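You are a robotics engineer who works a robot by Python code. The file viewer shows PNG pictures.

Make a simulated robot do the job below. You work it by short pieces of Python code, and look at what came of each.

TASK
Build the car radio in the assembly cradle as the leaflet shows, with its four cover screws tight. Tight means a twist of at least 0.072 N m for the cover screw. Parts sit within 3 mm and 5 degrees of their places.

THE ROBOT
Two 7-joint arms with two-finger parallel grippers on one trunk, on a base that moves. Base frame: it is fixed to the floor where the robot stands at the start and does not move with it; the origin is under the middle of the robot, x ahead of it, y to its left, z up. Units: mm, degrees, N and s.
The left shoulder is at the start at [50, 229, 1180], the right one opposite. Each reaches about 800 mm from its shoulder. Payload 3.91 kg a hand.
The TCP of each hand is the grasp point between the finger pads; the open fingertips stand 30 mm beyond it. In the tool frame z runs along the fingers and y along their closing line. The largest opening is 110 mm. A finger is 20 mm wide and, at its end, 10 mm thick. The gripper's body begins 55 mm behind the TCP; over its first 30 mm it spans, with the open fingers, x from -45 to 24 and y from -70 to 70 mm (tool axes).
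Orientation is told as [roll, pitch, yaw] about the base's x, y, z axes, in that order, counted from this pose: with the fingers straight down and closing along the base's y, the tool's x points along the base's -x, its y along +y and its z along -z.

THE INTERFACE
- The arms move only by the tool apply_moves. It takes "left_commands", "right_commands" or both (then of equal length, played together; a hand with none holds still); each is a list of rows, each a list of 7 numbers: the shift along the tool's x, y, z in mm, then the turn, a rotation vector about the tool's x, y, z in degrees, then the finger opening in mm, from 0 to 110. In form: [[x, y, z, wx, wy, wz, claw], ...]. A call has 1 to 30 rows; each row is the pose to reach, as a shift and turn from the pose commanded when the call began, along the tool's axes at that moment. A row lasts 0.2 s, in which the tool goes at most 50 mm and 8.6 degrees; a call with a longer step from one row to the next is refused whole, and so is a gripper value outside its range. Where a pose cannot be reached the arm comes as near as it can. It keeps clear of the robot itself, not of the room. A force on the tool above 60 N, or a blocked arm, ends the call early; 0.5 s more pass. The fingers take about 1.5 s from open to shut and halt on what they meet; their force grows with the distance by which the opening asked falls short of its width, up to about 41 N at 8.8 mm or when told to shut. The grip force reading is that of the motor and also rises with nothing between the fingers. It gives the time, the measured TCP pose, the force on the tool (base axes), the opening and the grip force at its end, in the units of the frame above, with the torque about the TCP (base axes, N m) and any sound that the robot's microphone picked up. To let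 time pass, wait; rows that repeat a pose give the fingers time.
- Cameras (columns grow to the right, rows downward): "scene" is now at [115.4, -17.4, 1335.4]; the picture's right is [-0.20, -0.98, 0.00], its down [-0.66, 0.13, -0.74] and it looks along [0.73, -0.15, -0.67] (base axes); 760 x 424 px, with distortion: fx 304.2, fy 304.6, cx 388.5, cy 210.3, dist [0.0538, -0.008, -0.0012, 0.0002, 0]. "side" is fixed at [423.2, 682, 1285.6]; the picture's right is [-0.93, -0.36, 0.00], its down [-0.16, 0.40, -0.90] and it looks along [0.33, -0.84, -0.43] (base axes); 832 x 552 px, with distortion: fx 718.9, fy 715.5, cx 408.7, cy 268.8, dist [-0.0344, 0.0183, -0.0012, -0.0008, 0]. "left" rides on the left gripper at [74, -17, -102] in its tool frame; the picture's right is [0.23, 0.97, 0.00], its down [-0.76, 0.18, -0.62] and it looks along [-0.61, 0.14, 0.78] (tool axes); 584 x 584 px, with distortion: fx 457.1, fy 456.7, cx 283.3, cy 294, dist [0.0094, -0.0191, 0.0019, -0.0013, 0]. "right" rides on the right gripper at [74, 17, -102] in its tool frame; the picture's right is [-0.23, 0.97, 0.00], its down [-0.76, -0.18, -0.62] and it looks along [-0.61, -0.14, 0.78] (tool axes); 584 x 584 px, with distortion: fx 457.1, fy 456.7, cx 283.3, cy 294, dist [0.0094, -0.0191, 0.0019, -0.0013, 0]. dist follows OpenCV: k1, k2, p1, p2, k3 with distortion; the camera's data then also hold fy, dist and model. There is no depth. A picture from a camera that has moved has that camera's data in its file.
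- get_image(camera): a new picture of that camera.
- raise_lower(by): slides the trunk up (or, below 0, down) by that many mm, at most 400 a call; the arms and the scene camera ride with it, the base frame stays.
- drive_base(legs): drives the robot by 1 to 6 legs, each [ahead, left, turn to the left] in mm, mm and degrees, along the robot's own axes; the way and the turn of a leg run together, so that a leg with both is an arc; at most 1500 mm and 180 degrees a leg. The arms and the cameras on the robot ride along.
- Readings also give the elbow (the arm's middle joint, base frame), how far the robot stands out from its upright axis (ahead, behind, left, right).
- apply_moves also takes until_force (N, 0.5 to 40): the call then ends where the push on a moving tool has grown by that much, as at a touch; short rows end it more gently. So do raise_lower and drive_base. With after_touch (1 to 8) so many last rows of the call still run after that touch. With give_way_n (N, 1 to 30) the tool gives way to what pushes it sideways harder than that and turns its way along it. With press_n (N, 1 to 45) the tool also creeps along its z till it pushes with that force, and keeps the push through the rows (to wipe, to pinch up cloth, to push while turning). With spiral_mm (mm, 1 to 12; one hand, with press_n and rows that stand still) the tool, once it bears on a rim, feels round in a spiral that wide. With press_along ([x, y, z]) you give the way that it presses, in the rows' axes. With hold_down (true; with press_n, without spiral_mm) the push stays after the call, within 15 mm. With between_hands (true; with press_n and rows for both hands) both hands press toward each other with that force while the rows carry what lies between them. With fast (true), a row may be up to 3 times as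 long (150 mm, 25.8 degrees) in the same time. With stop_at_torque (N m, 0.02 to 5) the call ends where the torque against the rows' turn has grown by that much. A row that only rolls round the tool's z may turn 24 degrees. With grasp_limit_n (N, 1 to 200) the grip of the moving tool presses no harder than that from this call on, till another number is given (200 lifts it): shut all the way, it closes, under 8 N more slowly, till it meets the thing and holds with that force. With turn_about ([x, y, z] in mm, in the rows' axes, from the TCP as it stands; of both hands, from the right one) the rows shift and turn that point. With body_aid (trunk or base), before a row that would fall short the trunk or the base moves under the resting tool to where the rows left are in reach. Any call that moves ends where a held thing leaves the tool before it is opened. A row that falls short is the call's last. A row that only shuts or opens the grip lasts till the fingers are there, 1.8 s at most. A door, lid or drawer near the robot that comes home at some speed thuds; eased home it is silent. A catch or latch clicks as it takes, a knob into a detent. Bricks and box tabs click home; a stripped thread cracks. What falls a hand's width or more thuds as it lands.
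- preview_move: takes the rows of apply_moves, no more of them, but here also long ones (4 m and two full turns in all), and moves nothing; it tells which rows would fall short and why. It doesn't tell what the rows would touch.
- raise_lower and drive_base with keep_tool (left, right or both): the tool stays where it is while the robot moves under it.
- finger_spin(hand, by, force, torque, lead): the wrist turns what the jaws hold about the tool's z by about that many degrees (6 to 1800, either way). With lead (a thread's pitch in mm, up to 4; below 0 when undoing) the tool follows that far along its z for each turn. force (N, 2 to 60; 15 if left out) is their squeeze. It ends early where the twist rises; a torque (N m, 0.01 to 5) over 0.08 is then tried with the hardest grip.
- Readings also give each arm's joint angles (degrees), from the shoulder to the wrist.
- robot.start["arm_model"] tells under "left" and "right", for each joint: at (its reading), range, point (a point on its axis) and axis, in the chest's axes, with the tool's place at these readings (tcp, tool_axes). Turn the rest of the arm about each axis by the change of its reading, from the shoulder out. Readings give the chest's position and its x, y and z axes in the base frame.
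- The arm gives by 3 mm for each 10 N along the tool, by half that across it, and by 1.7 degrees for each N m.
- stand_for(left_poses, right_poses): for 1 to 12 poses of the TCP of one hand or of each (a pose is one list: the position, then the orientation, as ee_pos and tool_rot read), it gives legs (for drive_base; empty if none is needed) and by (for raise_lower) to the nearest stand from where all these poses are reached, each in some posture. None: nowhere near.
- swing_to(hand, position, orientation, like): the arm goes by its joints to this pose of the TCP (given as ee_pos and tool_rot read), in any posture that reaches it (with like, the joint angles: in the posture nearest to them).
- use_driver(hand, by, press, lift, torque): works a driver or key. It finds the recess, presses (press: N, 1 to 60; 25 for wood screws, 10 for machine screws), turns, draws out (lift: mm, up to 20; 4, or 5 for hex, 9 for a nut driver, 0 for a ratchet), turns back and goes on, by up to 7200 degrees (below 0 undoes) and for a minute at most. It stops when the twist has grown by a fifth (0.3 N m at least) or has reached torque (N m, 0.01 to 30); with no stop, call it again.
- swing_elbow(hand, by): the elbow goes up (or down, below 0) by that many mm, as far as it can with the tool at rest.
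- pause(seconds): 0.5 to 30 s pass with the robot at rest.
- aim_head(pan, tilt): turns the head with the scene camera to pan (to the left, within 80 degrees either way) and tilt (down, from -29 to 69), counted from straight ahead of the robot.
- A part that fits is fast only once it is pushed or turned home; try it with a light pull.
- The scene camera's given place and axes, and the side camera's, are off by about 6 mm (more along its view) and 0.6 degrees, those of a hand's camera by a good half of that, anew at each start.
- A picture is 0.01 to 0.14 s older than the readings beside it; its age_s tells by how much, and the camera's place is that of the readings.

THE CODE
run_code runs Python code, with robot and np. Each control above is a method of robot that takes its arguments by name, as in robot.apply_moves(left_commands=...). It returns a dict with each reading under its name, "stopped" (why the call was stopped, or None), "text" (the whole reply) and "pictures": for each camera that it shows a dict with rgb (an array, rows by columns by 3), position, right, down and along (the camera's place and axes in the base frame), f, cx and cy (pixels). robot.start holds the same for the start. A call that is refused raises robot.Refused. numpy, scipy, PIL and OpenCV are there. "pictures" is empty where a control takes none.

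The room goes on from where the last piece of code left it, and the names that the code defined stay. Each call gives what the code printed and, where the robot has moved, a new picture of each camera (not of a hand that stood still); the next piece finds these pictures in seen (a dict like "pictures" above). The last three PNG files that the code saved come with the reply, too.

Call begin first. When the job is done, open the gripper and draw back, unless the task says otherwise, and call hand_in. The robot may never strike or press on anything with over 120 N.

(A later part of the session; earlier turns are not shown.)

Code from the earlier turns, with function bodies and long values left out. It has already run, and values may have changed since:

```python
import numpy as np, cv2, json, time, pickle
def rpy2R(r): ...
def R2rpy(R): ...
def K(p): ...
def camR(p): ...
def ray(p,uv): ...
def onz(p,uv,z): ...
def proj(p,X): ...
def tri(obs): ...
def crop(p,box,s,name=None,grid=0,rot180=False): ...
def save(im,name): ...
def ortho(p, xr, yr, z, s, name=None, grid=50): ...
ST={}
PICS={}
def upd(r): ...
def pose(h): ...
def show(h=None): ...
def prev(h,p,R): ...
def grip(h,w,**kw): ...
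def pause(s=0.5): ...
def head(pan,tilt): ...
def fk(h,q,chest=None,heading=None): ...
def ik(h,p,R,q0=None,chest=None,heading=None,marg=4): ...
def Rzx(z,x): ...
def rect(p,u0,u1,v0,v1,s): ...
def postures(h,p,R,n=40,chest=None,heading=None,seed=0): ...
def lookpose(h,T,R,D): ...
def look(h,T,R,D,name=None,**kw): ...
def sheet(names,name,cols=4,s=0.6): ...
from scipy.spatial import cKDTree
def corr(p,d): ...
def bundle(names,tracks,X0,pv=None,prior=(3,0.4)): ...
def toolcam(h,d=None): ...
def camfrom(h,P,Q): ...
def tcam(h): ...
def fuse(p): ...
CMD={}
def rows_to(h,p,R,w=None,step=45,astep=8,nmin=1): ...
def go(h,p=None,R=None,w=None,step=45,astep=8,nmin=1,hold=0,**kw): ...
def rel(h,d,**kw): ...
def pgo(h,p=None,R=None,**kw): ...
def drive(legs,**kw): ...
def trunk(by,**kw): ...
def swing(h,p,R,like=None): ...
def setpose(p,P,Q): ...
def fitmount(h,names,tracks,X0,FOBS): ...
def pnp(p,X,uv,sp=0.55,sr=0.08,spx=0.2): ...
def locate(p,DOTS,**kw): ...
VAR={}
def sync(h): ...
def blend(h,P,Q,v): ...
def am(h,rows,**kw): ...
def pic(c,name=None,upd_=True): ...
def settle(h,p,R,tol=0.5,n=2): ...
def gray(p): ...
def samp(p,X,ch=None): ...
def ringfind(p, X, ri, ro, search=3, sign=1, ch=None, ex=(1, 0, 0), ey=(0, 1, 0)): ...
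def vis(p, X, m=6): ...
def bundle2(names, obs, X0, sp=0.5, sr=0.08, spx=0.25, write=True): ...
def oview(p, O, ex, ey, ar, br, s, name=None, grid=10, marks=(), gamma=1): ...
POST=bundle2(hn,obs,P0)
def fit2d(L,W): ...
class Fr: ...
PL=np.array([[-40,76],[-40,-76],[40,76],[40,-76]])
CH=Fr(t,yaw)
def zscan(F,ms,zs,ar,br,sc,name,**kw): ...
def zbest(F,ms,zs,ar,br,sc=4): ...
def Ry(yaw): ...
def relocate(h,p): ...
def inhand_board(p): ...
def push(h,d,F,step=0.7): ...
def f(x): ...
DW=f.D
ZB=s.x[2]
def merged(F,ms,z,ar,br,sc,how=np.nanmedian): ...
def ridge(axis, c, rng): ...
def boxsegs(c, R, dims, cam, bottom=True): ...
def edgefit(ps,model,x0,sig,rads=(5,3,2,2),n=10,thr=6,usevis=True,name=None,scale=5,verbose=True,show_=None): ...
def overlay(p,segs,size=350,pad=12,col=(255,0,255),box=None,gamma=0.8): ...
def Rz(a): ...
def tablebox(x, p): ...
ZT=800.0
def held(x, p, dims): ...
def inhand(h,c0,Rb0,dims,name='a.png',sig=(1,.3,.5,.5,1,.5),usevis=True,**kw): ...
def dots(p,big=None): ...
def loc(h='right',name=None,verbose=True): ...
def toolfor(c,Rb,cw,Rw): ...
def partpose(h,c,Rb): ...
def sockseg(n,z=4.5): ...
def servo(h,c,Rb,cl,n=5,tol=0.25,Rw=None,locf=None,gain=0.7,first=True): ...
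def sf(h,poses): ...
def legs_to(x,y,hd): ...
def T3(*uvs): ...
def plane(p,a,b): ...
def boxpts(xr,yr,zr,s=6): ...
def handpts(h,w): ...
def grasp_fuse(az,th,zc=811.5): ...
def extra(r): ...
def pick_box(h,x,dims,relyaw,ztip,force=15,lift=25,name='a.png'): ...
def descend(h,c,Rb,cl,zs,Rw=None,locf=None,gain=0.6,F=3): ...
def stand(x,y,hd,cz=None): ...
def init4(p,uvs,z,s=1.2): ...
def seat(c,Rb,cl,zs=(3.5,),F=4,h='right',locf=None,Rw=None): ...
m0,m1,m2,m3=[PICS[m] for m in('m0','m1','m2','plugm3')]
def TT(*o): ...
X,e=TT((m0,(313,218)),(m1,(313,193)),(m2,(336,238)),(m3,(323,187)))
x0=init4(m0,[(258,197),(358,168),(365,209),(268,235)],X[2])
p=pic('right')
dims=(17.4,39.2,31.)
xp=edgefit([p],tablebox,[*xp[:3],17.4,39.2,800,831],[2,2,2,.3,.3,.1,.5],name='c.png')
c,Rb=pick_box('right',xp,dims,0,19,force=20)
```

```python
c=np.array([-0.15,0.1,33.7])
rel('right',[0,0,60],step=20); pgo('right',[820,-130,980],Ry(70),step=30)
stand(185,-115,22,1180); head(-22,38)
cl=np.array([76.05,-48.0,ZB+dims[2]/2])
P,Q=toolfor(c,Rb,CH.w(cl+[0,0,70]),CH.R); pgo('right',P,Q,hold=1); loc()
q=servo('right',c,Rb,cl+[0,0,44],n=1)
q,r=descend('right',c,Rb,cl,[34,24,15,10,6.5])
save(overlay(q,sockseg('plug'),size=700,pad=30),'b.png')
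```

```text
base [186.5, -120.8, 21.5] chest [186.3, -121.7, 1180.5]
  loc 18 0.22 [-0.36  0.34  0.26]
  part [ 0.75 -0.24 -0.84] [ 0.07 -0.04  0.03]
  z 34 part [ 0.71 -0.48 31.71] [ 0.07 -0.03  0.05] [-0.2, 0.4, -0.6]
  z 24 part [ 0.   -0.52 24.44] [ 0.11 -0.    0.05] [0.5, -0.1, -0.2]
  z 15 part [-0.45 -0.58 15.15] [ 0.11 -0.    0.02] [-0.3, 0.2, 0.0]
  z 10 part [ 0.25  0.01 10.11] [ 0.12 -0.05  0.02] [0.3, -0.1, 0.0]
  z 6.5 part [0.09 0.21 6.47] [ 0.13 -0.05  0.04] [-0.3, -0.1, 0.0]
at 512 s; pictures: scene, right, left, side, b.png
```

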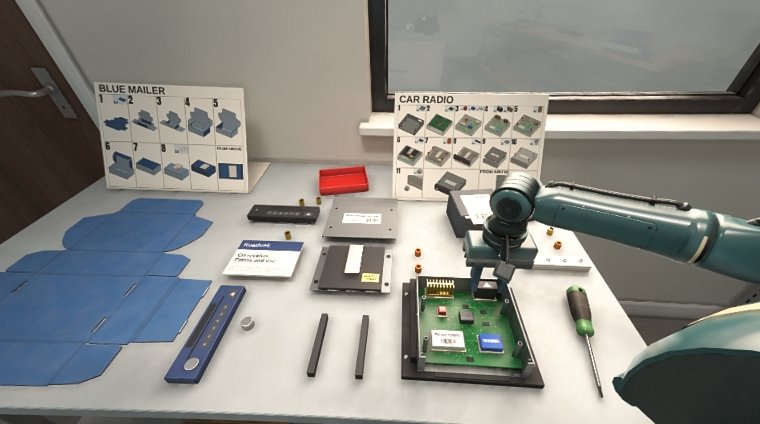

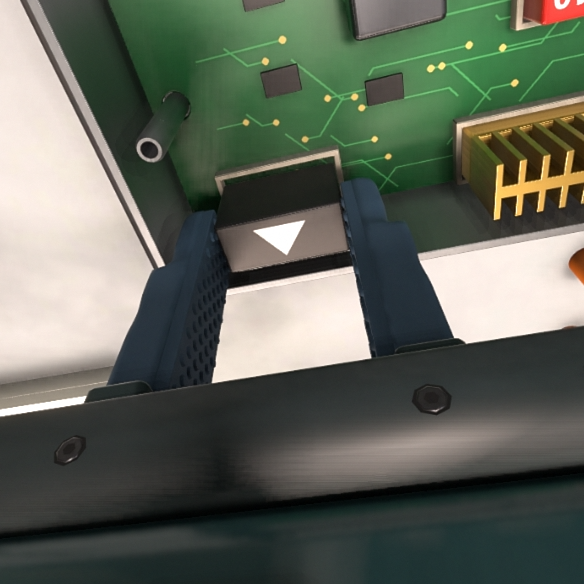

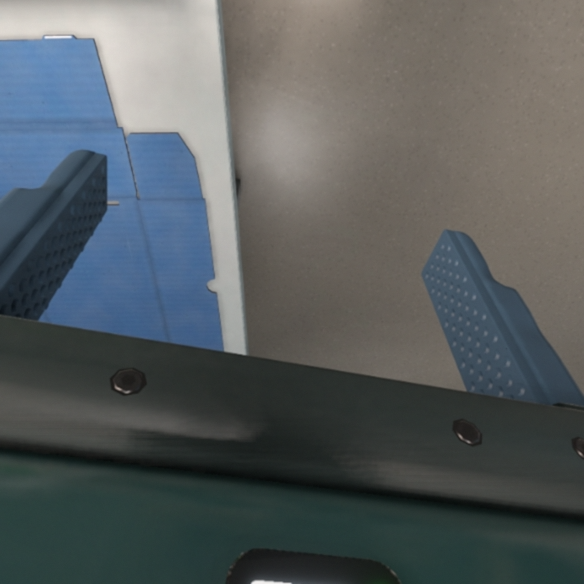

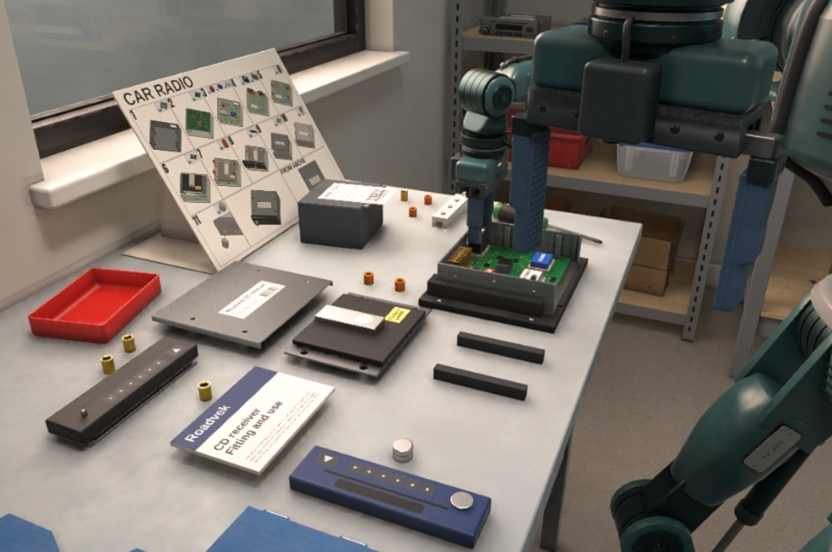

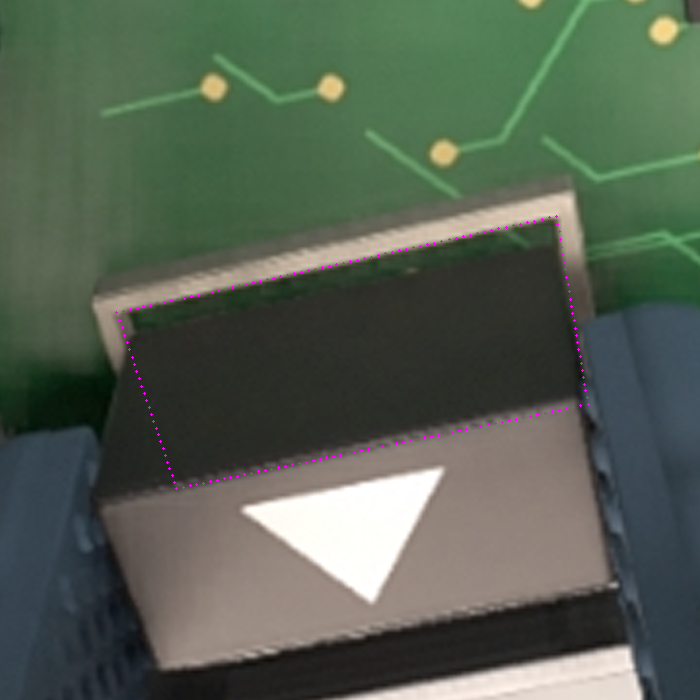

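```python
cl[0]-=0.3
ok=seat(c,Rb,cl); print(ok)
if ok:
    grip('right',44); rel('right',[0,0,25],step=4,until_force=4); rel('right',[0,0,70]); grip('right',110)
    look('right',CH.w([15,0,821]),[0,10,0],270); loc(name='after4'); crop(PICS['after4'],(0,0,584,400),2,'b.png')
    pgo('right',[700,-400,980],[0,0,40])
    look('right',[850,-490,812],[0,0,0],240,'m0');show('right')
    look('right',[820,-490,812],[0,0,60],220,'m1');show('right')
    sheet(['m0','m1'],'a.png',cols=2,s=1.2)
```

```text
z 3.5 part [0.51 0.27 3.85] [ 0.13 -0.04  0.05] [0.0, 0.4, 0.3]
  >> heard: snap | stopped in row 9 (right hand): force stop
   push -> [682.5, -302.8, 870.4] [-1.2, -0.8, 0.9] [-0.02, 0.01, 0.01] w 38.9
  loc 13 0.07 [-0.51  1.06  0.01]
[-0.16  0.04  0.05]
True
  loc 37 0.21 [-0.05  0.44 -0.07]
right pos [822.1, -483.3, 950.6] rot [0.0, -0.2, -0.2] F [-0.6, -0.9, 0.9] T [0.05, 0.0, 0.01] w 109.4 gf 0.0 q [58.2, 69.8, -51.2, 66.4, 76.9, -93.2, 14.7]
right pos [807.6, -506.2, 930.0] rot [0.1, -0.1, 60.3] F [-0.1, 0.3, -0.3] T [0.01, -0.03, -0.02] w 109.4 gf 0.1 q [53.2, 73.6, -51.5, 67.6, 80.1, -88.8, -47.7]
at 527 s; pictures: scene, right, side, b.png, a.png
```

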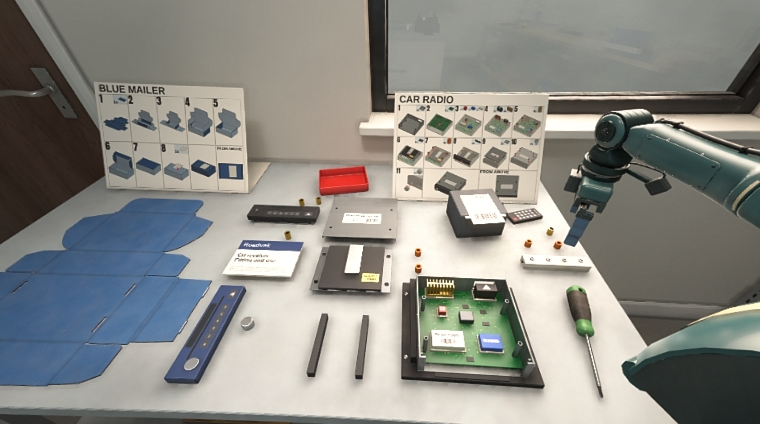

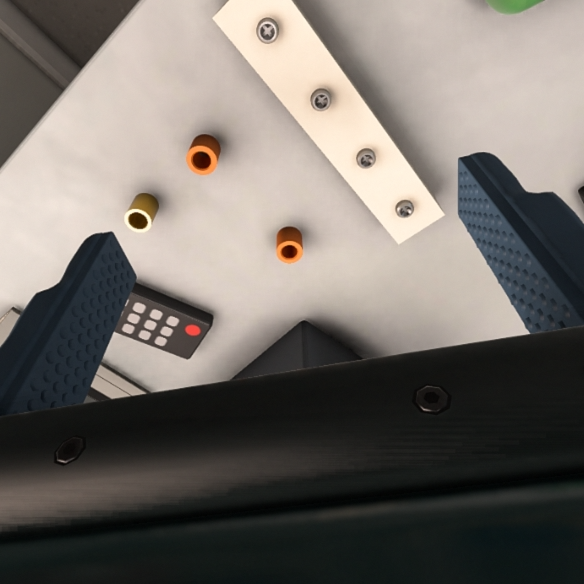

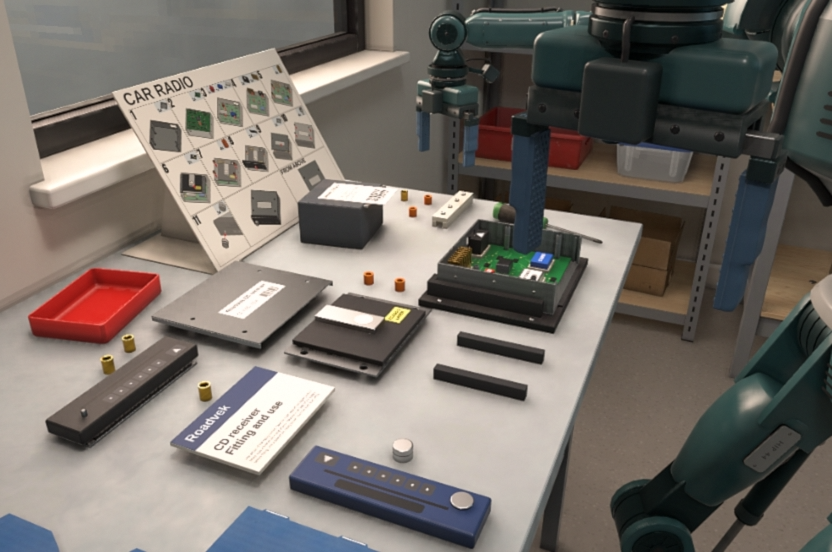

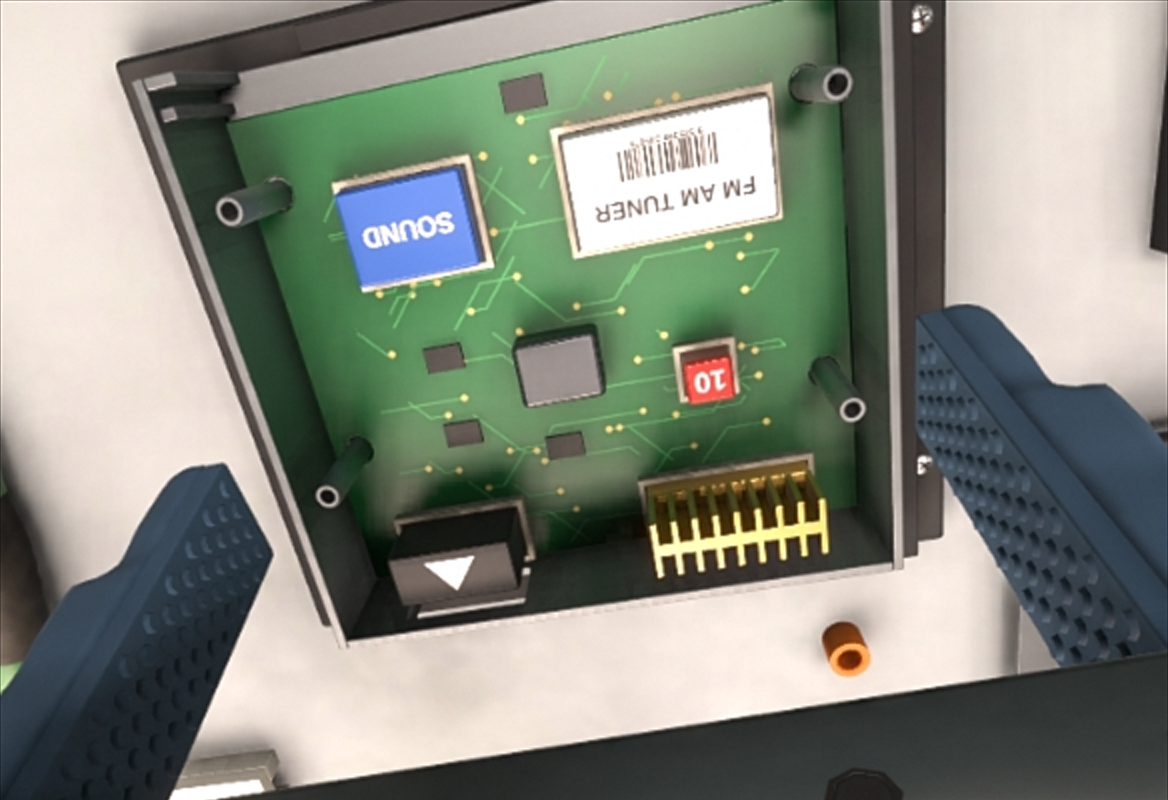

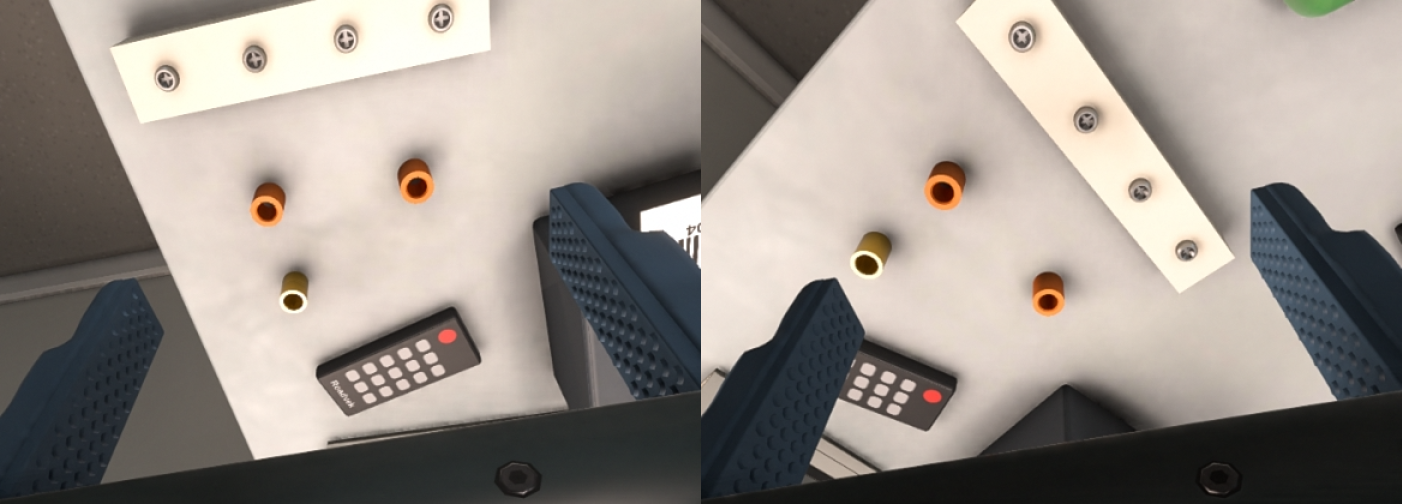

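```python
lib = r'''
def cylsegs(c,R,ro,ri,hh,cam,n=16,bottom=True):
    # c: middle of the bottom face; R[:,2]: up along the axis
    o=R.T@(np.array(cam['position'])-c); a0=np.arctan2(o[1],o[0]); out=[]
    def pt(r,a,z): return c+R@np.array([r*np.cos(a),r*np.sin(a),z])
    k=1/np.cos(np.pi/n)**0.66
    for i in range(n):
        a,b=a0+2*np.pi*i/n,a0+2*np.pi*(i+1)/n
        out.append((pt(ro*k,a,hh),pt(ro*k,b,hh),True))
        if ri>0: out.append((pt(ri*k,a,hh),pt(ri*k,b,hh),True))
        out.append((pt(ro*k,a,0),pt(ro*k,b,0),bool(bottom and np.cos((a+b)/2-a0)>0.3)))
    t=np.arccos(min(0.99,ro/np.hypot(o[0],o[1])))
    for s in(-1,1):
        for j in range(3): out.append((pt(ro,a0+s*t,hh*j/3),pt(ro,a0+s*t,hh*(j+1)/3),True))
    return out
def tablecyl(x,p): return cylsegs(np.array([x[0],x[1],x[2]]),np.eye(3),x[3],x[4],x[5],p)
'''
open('lib8.py','w').write(lib); exec(lib)
m0,m1=PICS['m0'],PICS['m1']
SP={}
for n,a,b,ro,ri in [('brassR',(293,300),(166,263),7,4.5),('orR1',(267,210),(243,192),7.5,4.2),('orR2',(416,186),(347,301),7.5,4.2)]:
    X,e=TT((m0,a),(m1,b)); print(n,X,e)
    SP[n]=edgefit([m0,m1],tablecyl,[X[0],X[1],800,ro,ri,X[2]-800],[2,2,.3,1,1,2],n=3,rads=(3,2,2),name={'brassR':'a.png','orR1':'b.png'}.get(n))
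SCR=[]
for a,b in [((167,79),(321,38)),((254,60),(385,121)),((345,40),(440,191)),((441,19),(485,252))]:
    X,e=TT((m0,a),(m1,b)); print(X,e); SCR.append(X)
PICS['scr0']=m0;PICS['scr1']=m1
```

```text
brassR [ 893.05 -524.56  819.4 ] [0.7, 0.8]
fit [ 894.03 -524.38  799.97    6.17    4.5    17.94] n 93 med px 0.41
orR1 [ 844.7  -522.68  817.14] [0.7, 0.7]
fit [ 845.05 -523.16  801.82    7.43    4.2    15.69] n 162 med px 0.55
orR2 [ 849.16 -455.06  817.18] [0.7, 0.7]
fit [ 849.4  -454.91  802.31    7.43    4.2    15.41] n 150 med px 0.48
[ 782.45 -541.46  823.58] [0.7, 0.7]
[ 783.73 -506.87  824.59] [0.5, 0.5]
[ 784.82 -472.38  825.35] [0.1, 0.1]
[ 786.63 -437.45  824.43] [0.7, 0.6]
at 527 s; pictures: a.png, b.png
```

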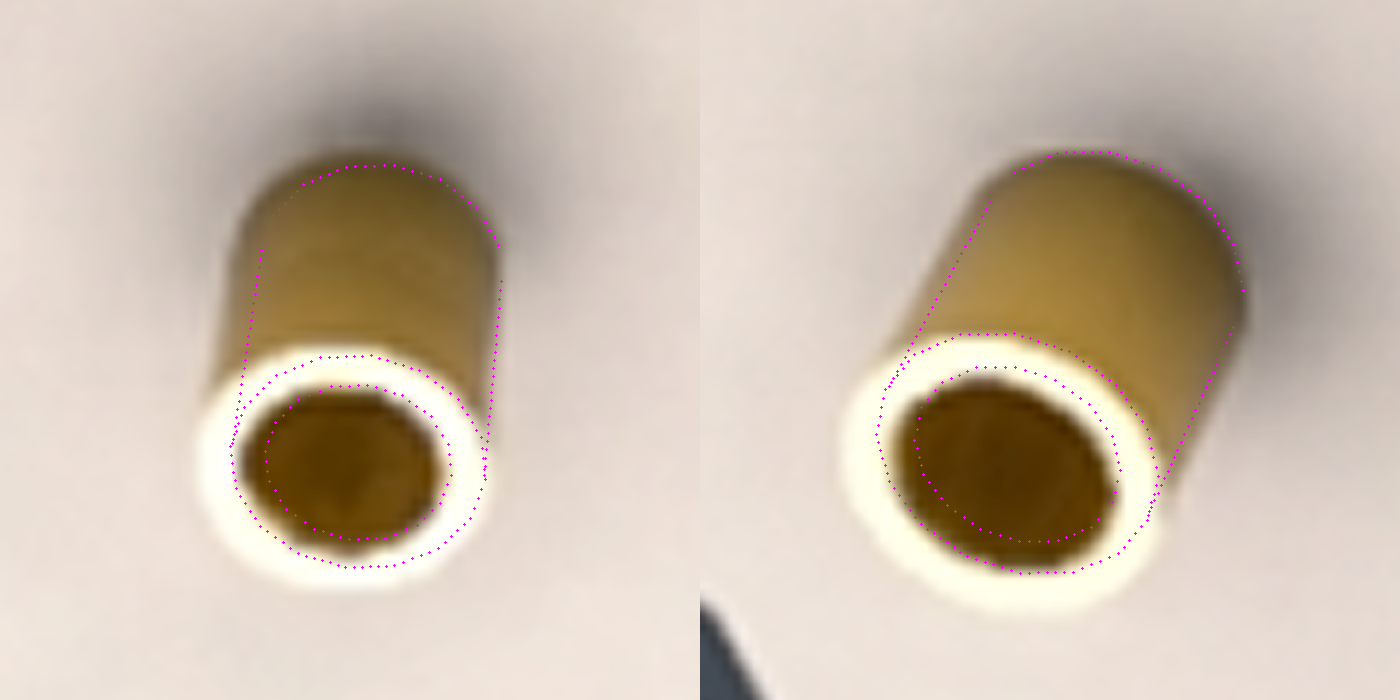

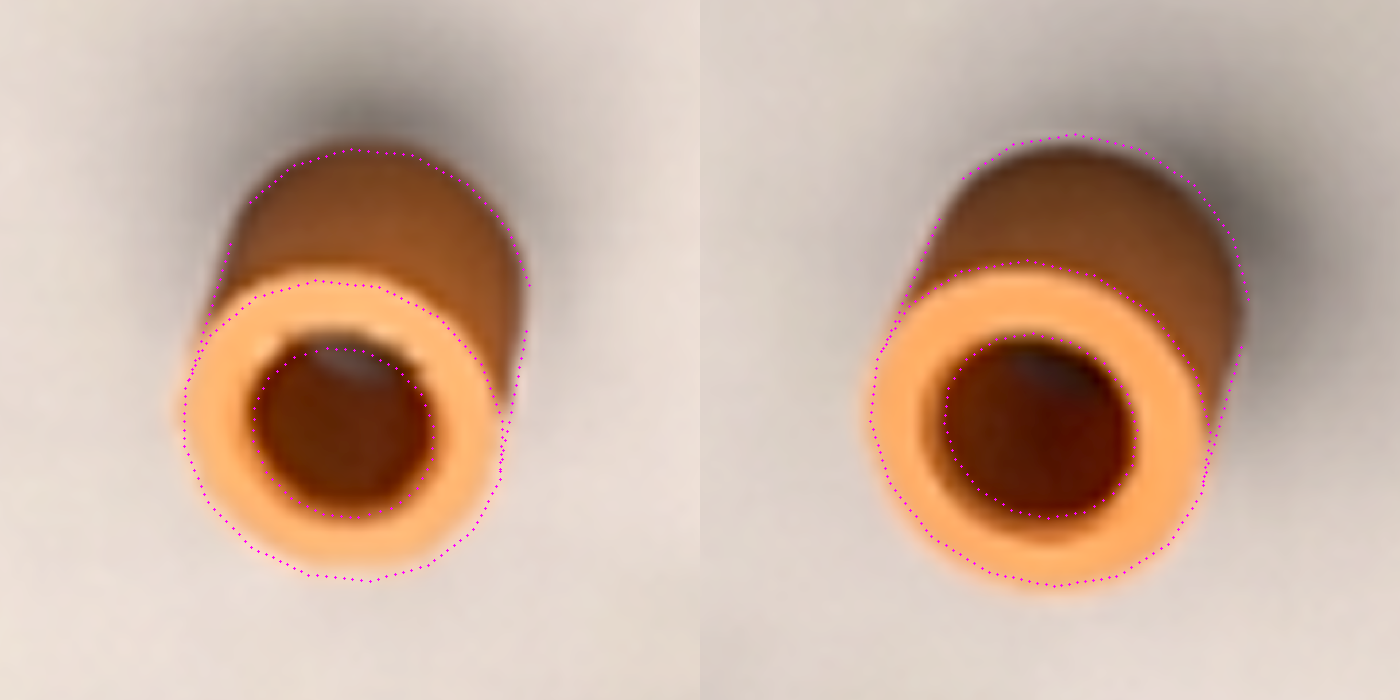

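```python
BR=dict(ro=7.0,ri=4.9,h=19.0); OR=dict(ro=7.5,ri=4.4,h=16.5)
def findsp(p,X,S,search=4):
    im=p['rgb'].astype(np.float32); ch=im[...,0]*0.6+im[...,1]*0.4
    return ringfind(p,[X[0],X[1],X[2]],S['ri'],S['ro']-0.5,search=search,ch=ch)
def pick_spacer(X,S,yaw,xoff,over=8,force=12,h='right',wopen=26,R=None):
    Q=Ry(yaw) if R is None else R; zt=ZT+S['h']; X=np.array([X[0],X[1],zt]); zg=zt-over+30
    def tgt(z): return np.array([X[0],X[1],z])-Q[:,0]*xoff
    grip(h,wopen); pgo(h,tgt(zg+45),Q,step=30,hold=2); p=pic(h); X=findsp(p,X,S,8)[1]
    go(h,tgt(zg+18),Q,step=10,hold=2); p=pic(h); X=findsp(p,X,S)[1]
    go(h,tgt(zg+6),Q,step=4,hold=1,until_force=3); p=pic(h)
    r=go(h,tgt(zg),Q,step=2,hold=1,until_force=3); p=pic(h); P,Qm=CMD[h]
    if r['stopped']: raise RuntimeError('touched')
    ztool=P[2]-zt
    grip(h,0,grasp_limit_n=force); pause(.5); print('w',ST[h+'_width'],'gf',ST[h+'_gripper_force'],'ztool',ztool)
    rel(h,[0,0,25],step=6,hold=2); p=pic(h); t=setpose(p,np.zeros(3),np.eye(3))
    im=p['rgb'].astype(np.float32); uv,Y,sc=ringfind(t,[xoff,0,ztool],S['ri'],S['ro']-0.7,search=3,ch=im[...,0]*0.6+im[...,1]*0.4)
    print('top in tool',Y,sc)
    save(overlay(t,cylsegs(Y+[0,0,S['h']],np.diag([1.,-1,-1]),S['ro'],S['ri'],S['h'],t),size=500,pad=15),'a.png')
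    return np.array([Y[0],Y[1]*0.5,ztool+S['h']])   # middle of the bottom face
pgo('right',[760,-420,980],[0,0,20])
stand(200,-290,22,1140); head(-22,38)
cb=pick_spacer([893.2,-524.6],BR,0,3.0); print(cb)
```

```text
base [198.0, -292.5, 21.9] chest [202.3, -288.9, 1140.4]
w 13.7 gf 10.1 ztool 22.081671437705154
top in tool [ 3.64  0.04 22.08] 128.10275268554688
[ 3.64  0.02 41.08]
at 545 s; pictures: scene, right, left, side, a.png
```

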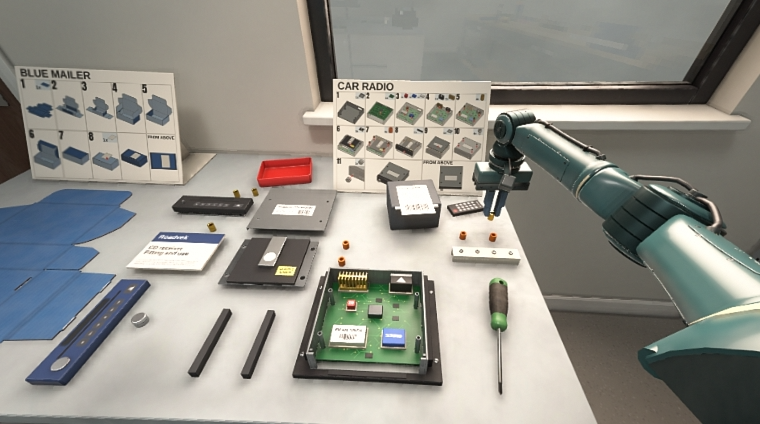

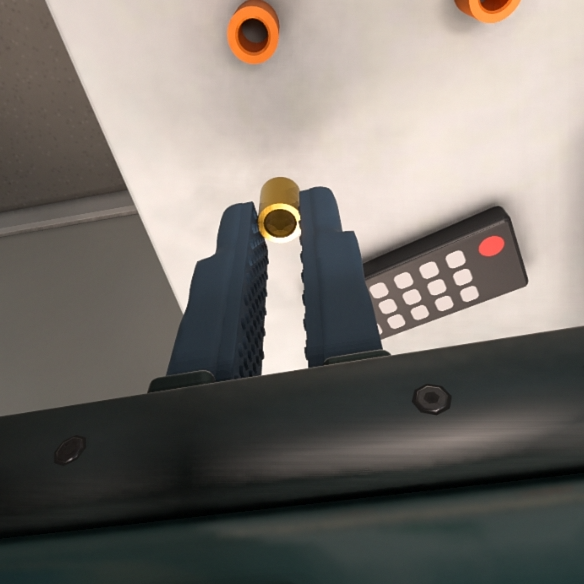

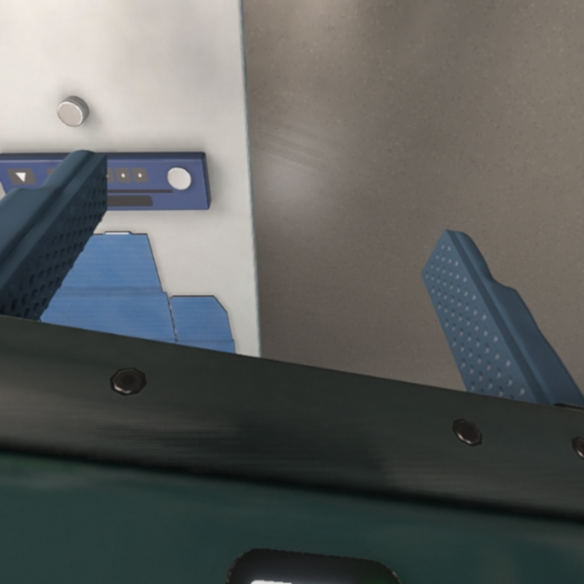

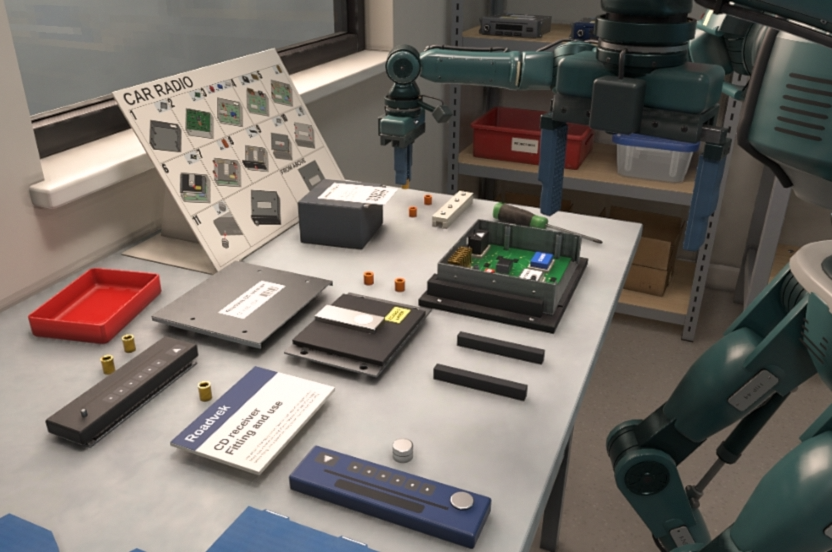

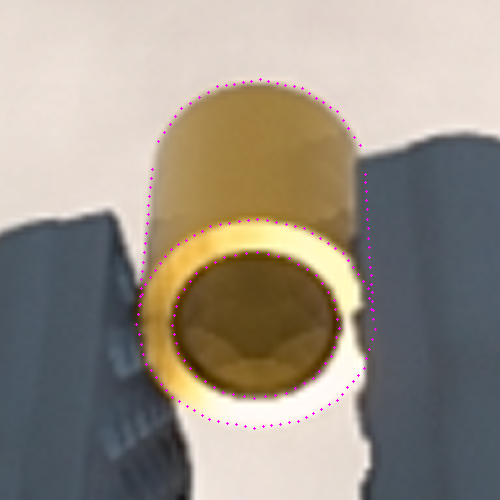

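```python
def loc2(h='right',name=None,verbose=True,skip=(),usedots=True):
    p=pic(h,name); X=[];U=[]; q=p
    if usedots:
        try:
            q1,e,rms,n=locate(p,DW,sp=0.8,sr=0.1,spx=0.25)
            if n>=5 and rms<0.6:
                q=q1; uv=dots(p); dist,j=cKDTree(uv).query(proj(q,DW)); m=dist<1.0; X+=list(DW[m]); U+=list(uv[j[m]])
        except Exception as ex: pass
    nd=len(X)
    for k in range(4):
        if k not in skip and vis(q,POST[k],12):
            u,Y,sc=ringfind(q,POST[k],1.9,3.0,search=2)
            if sc>30 and np.linalg.norm(Y-POST[k])<(0.7 if nd else 1.8): X.append(POST[k]);U.append(u)
    if len(X)>=1:
        q,e,rms=pnp(p,np.array(X),np.array(U),sp=0.8,sr=0.1,spx=0.25); relocate(h,q)
        if len(X)<3: VAR[h]=0.2
        if verbose or len(X)<4: print('  loc dots',nd,'posts',len(X)-nd,round(rms,2),e[:3])
    else: print('  no features')
    if name: PICS[name]=q
    return q
PLC=CH.l(POST); ZP=859.2
def put_spacer(k,cb,zseat,yawrel=90,h='right',locf=None,stopz=None):
    locf=locf or (lambda h,verbose=False: loc2(h,verbose=verbose,skip=(k,)))
    Rb=Ry(yawrel).T; cl=np.array([*PL[k],zseat],float); top=ZP-zseat
    P,Q=toolfor(cb,Rb,CH.w(cl+[0,0,top+35]),CH.R); pgo(h,P,Q,hold=1); loc2(h,verbose=False,usedots=zseat<830)
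    q,r=descend(h,cb,Rb,cl,[top+14,top+8,top+4,top+1.5],locf=locf)
    if r['stopped']: return False
    save(crop(q,(200,120,380,300),3.5),'a.png')
    zs=[z for z in (top-2,top-6,top-12,top-20,top-28,3.5) if z>=(stopz or 3.5)]
    q,r=descend(h,cb,Rb,cl,zs,locf=locf,F=3); txt=r['text']
    if stopz: return not r['stopped']
    if not r['stopped']:
        r=push(h,[0,0,-7],4,step=0.7); txt+=r['text']
    q=locf(h); print(partpose(h,cb,Rb)[0]-cl); save(crop(q,(200,120,380,300),3.5),'b.png')
    return 'snap' in txt
rel('right',[0,0,60]); pgo('right',[720,-400,930],Ry(60))
print(put_spacer(3,cb,ZB))
```

```text
z 52.35119023912375 part [ 1.16  0.82 52.14] [-0.23 -0.07 -0.12] [-0.3, 0.0, 0.2]
  z 46.35119023912375 part [ 1.28  0.15 46.07] [-0.2  -0.08 -0.11] [0.4, -0.1, -0.2]
  z 42.35119023912375 part [-0.01  0.08 41.84] [-0.25 -0.05 -0.1 ] [0.0, -0.3, 0.4]
  z 39.85119023912375 part [-0.07  0.07 39.71] [-0.23 -0.04 -0.09] [1.0, -0.1, 0.3]
  z 36.35119023912375 part [ 0.13  0.68 36.19] [-0.24 -0.06 -0.11] [-0.2, -0.1, -0.5]
  z 32.35119023912375 part [-0.64 -0.32 32.62] [-0.21 -0.09 -0.12] [0.2, 1.0, -0.8]
  z 26.351190239123753 part [-0.65 -0.33 26.53] [-0.21 -0.06 -0.1 ] [-0.8, -0.1, -0.4]
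  z 18.351190239123753 part [ 0.43  0.06 19.33] [-0.23 -0.07 -0.12] [-0.1, -0.3, 0.2]
  z 10.351190239123753 part [ 0.28  0.02 10.3 ] [-0.22 -0.04 -0.11] [-0.1, 0.1, -0.1]
  z 3.5 part [ 0.35 -0.06  2.86] [-0.24 -0.03 -0.14] [-0.2, -0.8, -0.2]
  >> stopped in row 8 (right hand): force stop
   push -> [646.2, -326.1, 861.5] [0.1, 0.0, 1.6] [0.01, 0.0, 0.02] w 13.7
[-0.03  0.16 -0.03]
False
at 564 s; pictures: scene, right, side, a.png, b.png
```

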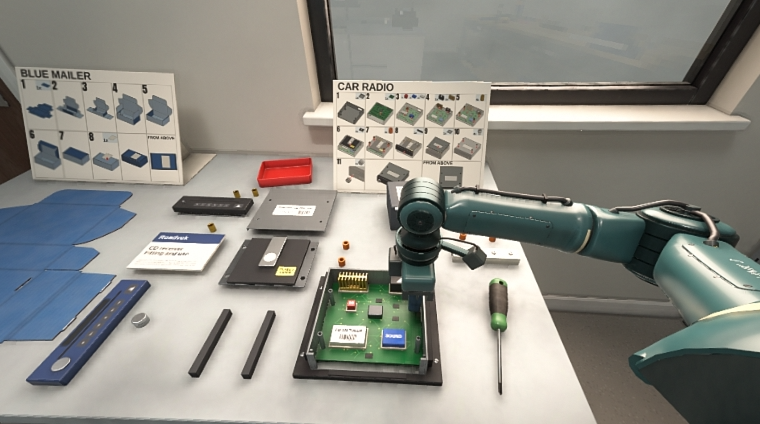

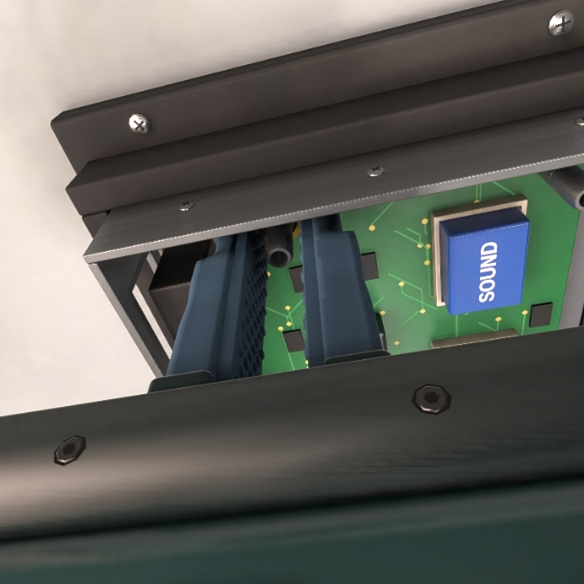

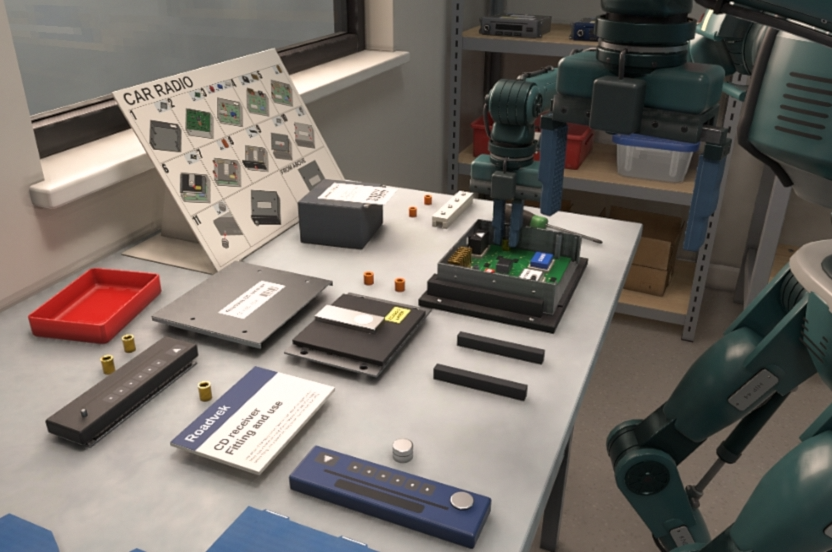

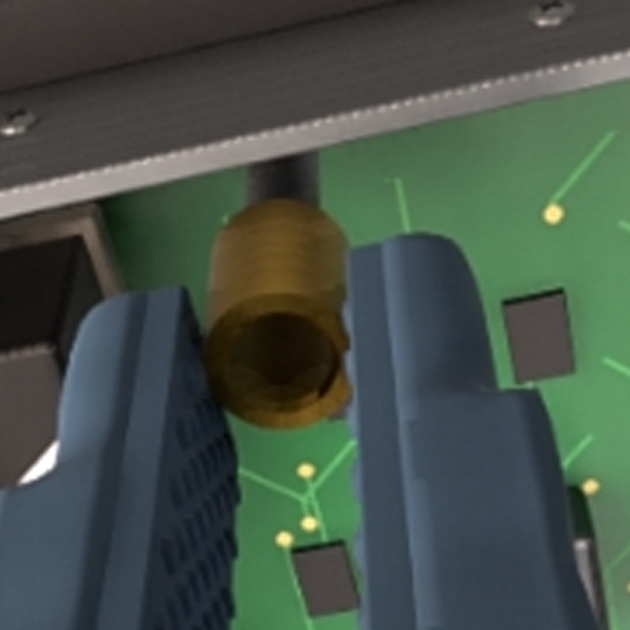

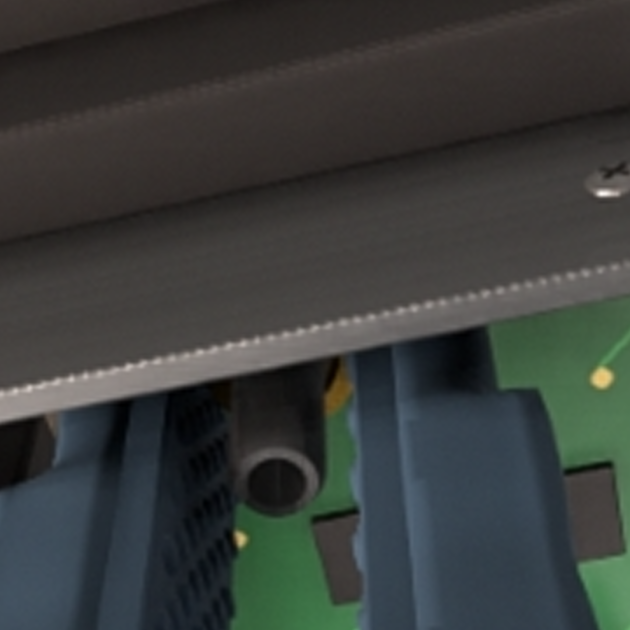

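```python
push('right',[0,0,-5],8)
grip('right',18); rel('right',[0,0,35],step=4,until_force=4); rel('right',[0,0,60]); p=loc2(name='sp1')
crop(p,(100,0,500,300),2.5,'b.png')
pgo('right',[700,-400,1080],[0,0,60])
stand(215,60,72,1070); head(-72,38)
grip('right',80)
look('right',[1010,115,815],[0,10,150],230,'m0');show('right')
look('right',[1000,115,815],[0,0,90],230,'m1');show('right')
look('right',[960,130,815],[0,0,30],250,'m2');show('right')
sheet(['m0','m1','m2'],'a.png',cols=2,s=1.2)
```

```text
push -> [646.2, -325.4, 859.8] [-0.4, 0.2, 6.2] [-0.02, 0.05, -0.01] w 13.8
  loc dots 27 posts 2 0.22 [-0.65  0.04 -0.04]
base [213.5, 63.3, 72.7] chest [212.9, 61.2, 1068.8]
right pos [1009.6, 109.8, 944.3] rot [0.0, 10.0, 150.0] F [1.7, -1.0, -0.2] T [0.0, -0.02, 0.01] w 79.7 gf 0.1 q [81.3, 92.9, -68.8, 61.0, 74.8, -97.7, -111.3]
right pos [993.6, 92.0, 944.7] rot [0.1, 0.0, 90.1] F [1.0, -0.2, 0.1] T [0.01, 0.01, 0.0] w 79.7 gf 0.1 q [79.9, 94.8, -66.9, 57.0, 83.6, -101.4, -55.7]
right pos [929.0, 118.8, 962.9] rot [-0.4, -0.1, 29.8] F [-0.7, -0.8, 0.1] T [0.0, -0.01, 0.0] w 79.7 gf 0.0 q [79.6, 101.5, -66.0, 78.9, 89.0, -104.0, 20.5]
at 588 s; pictures: scene, right, left, side, b.png, a.png
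```

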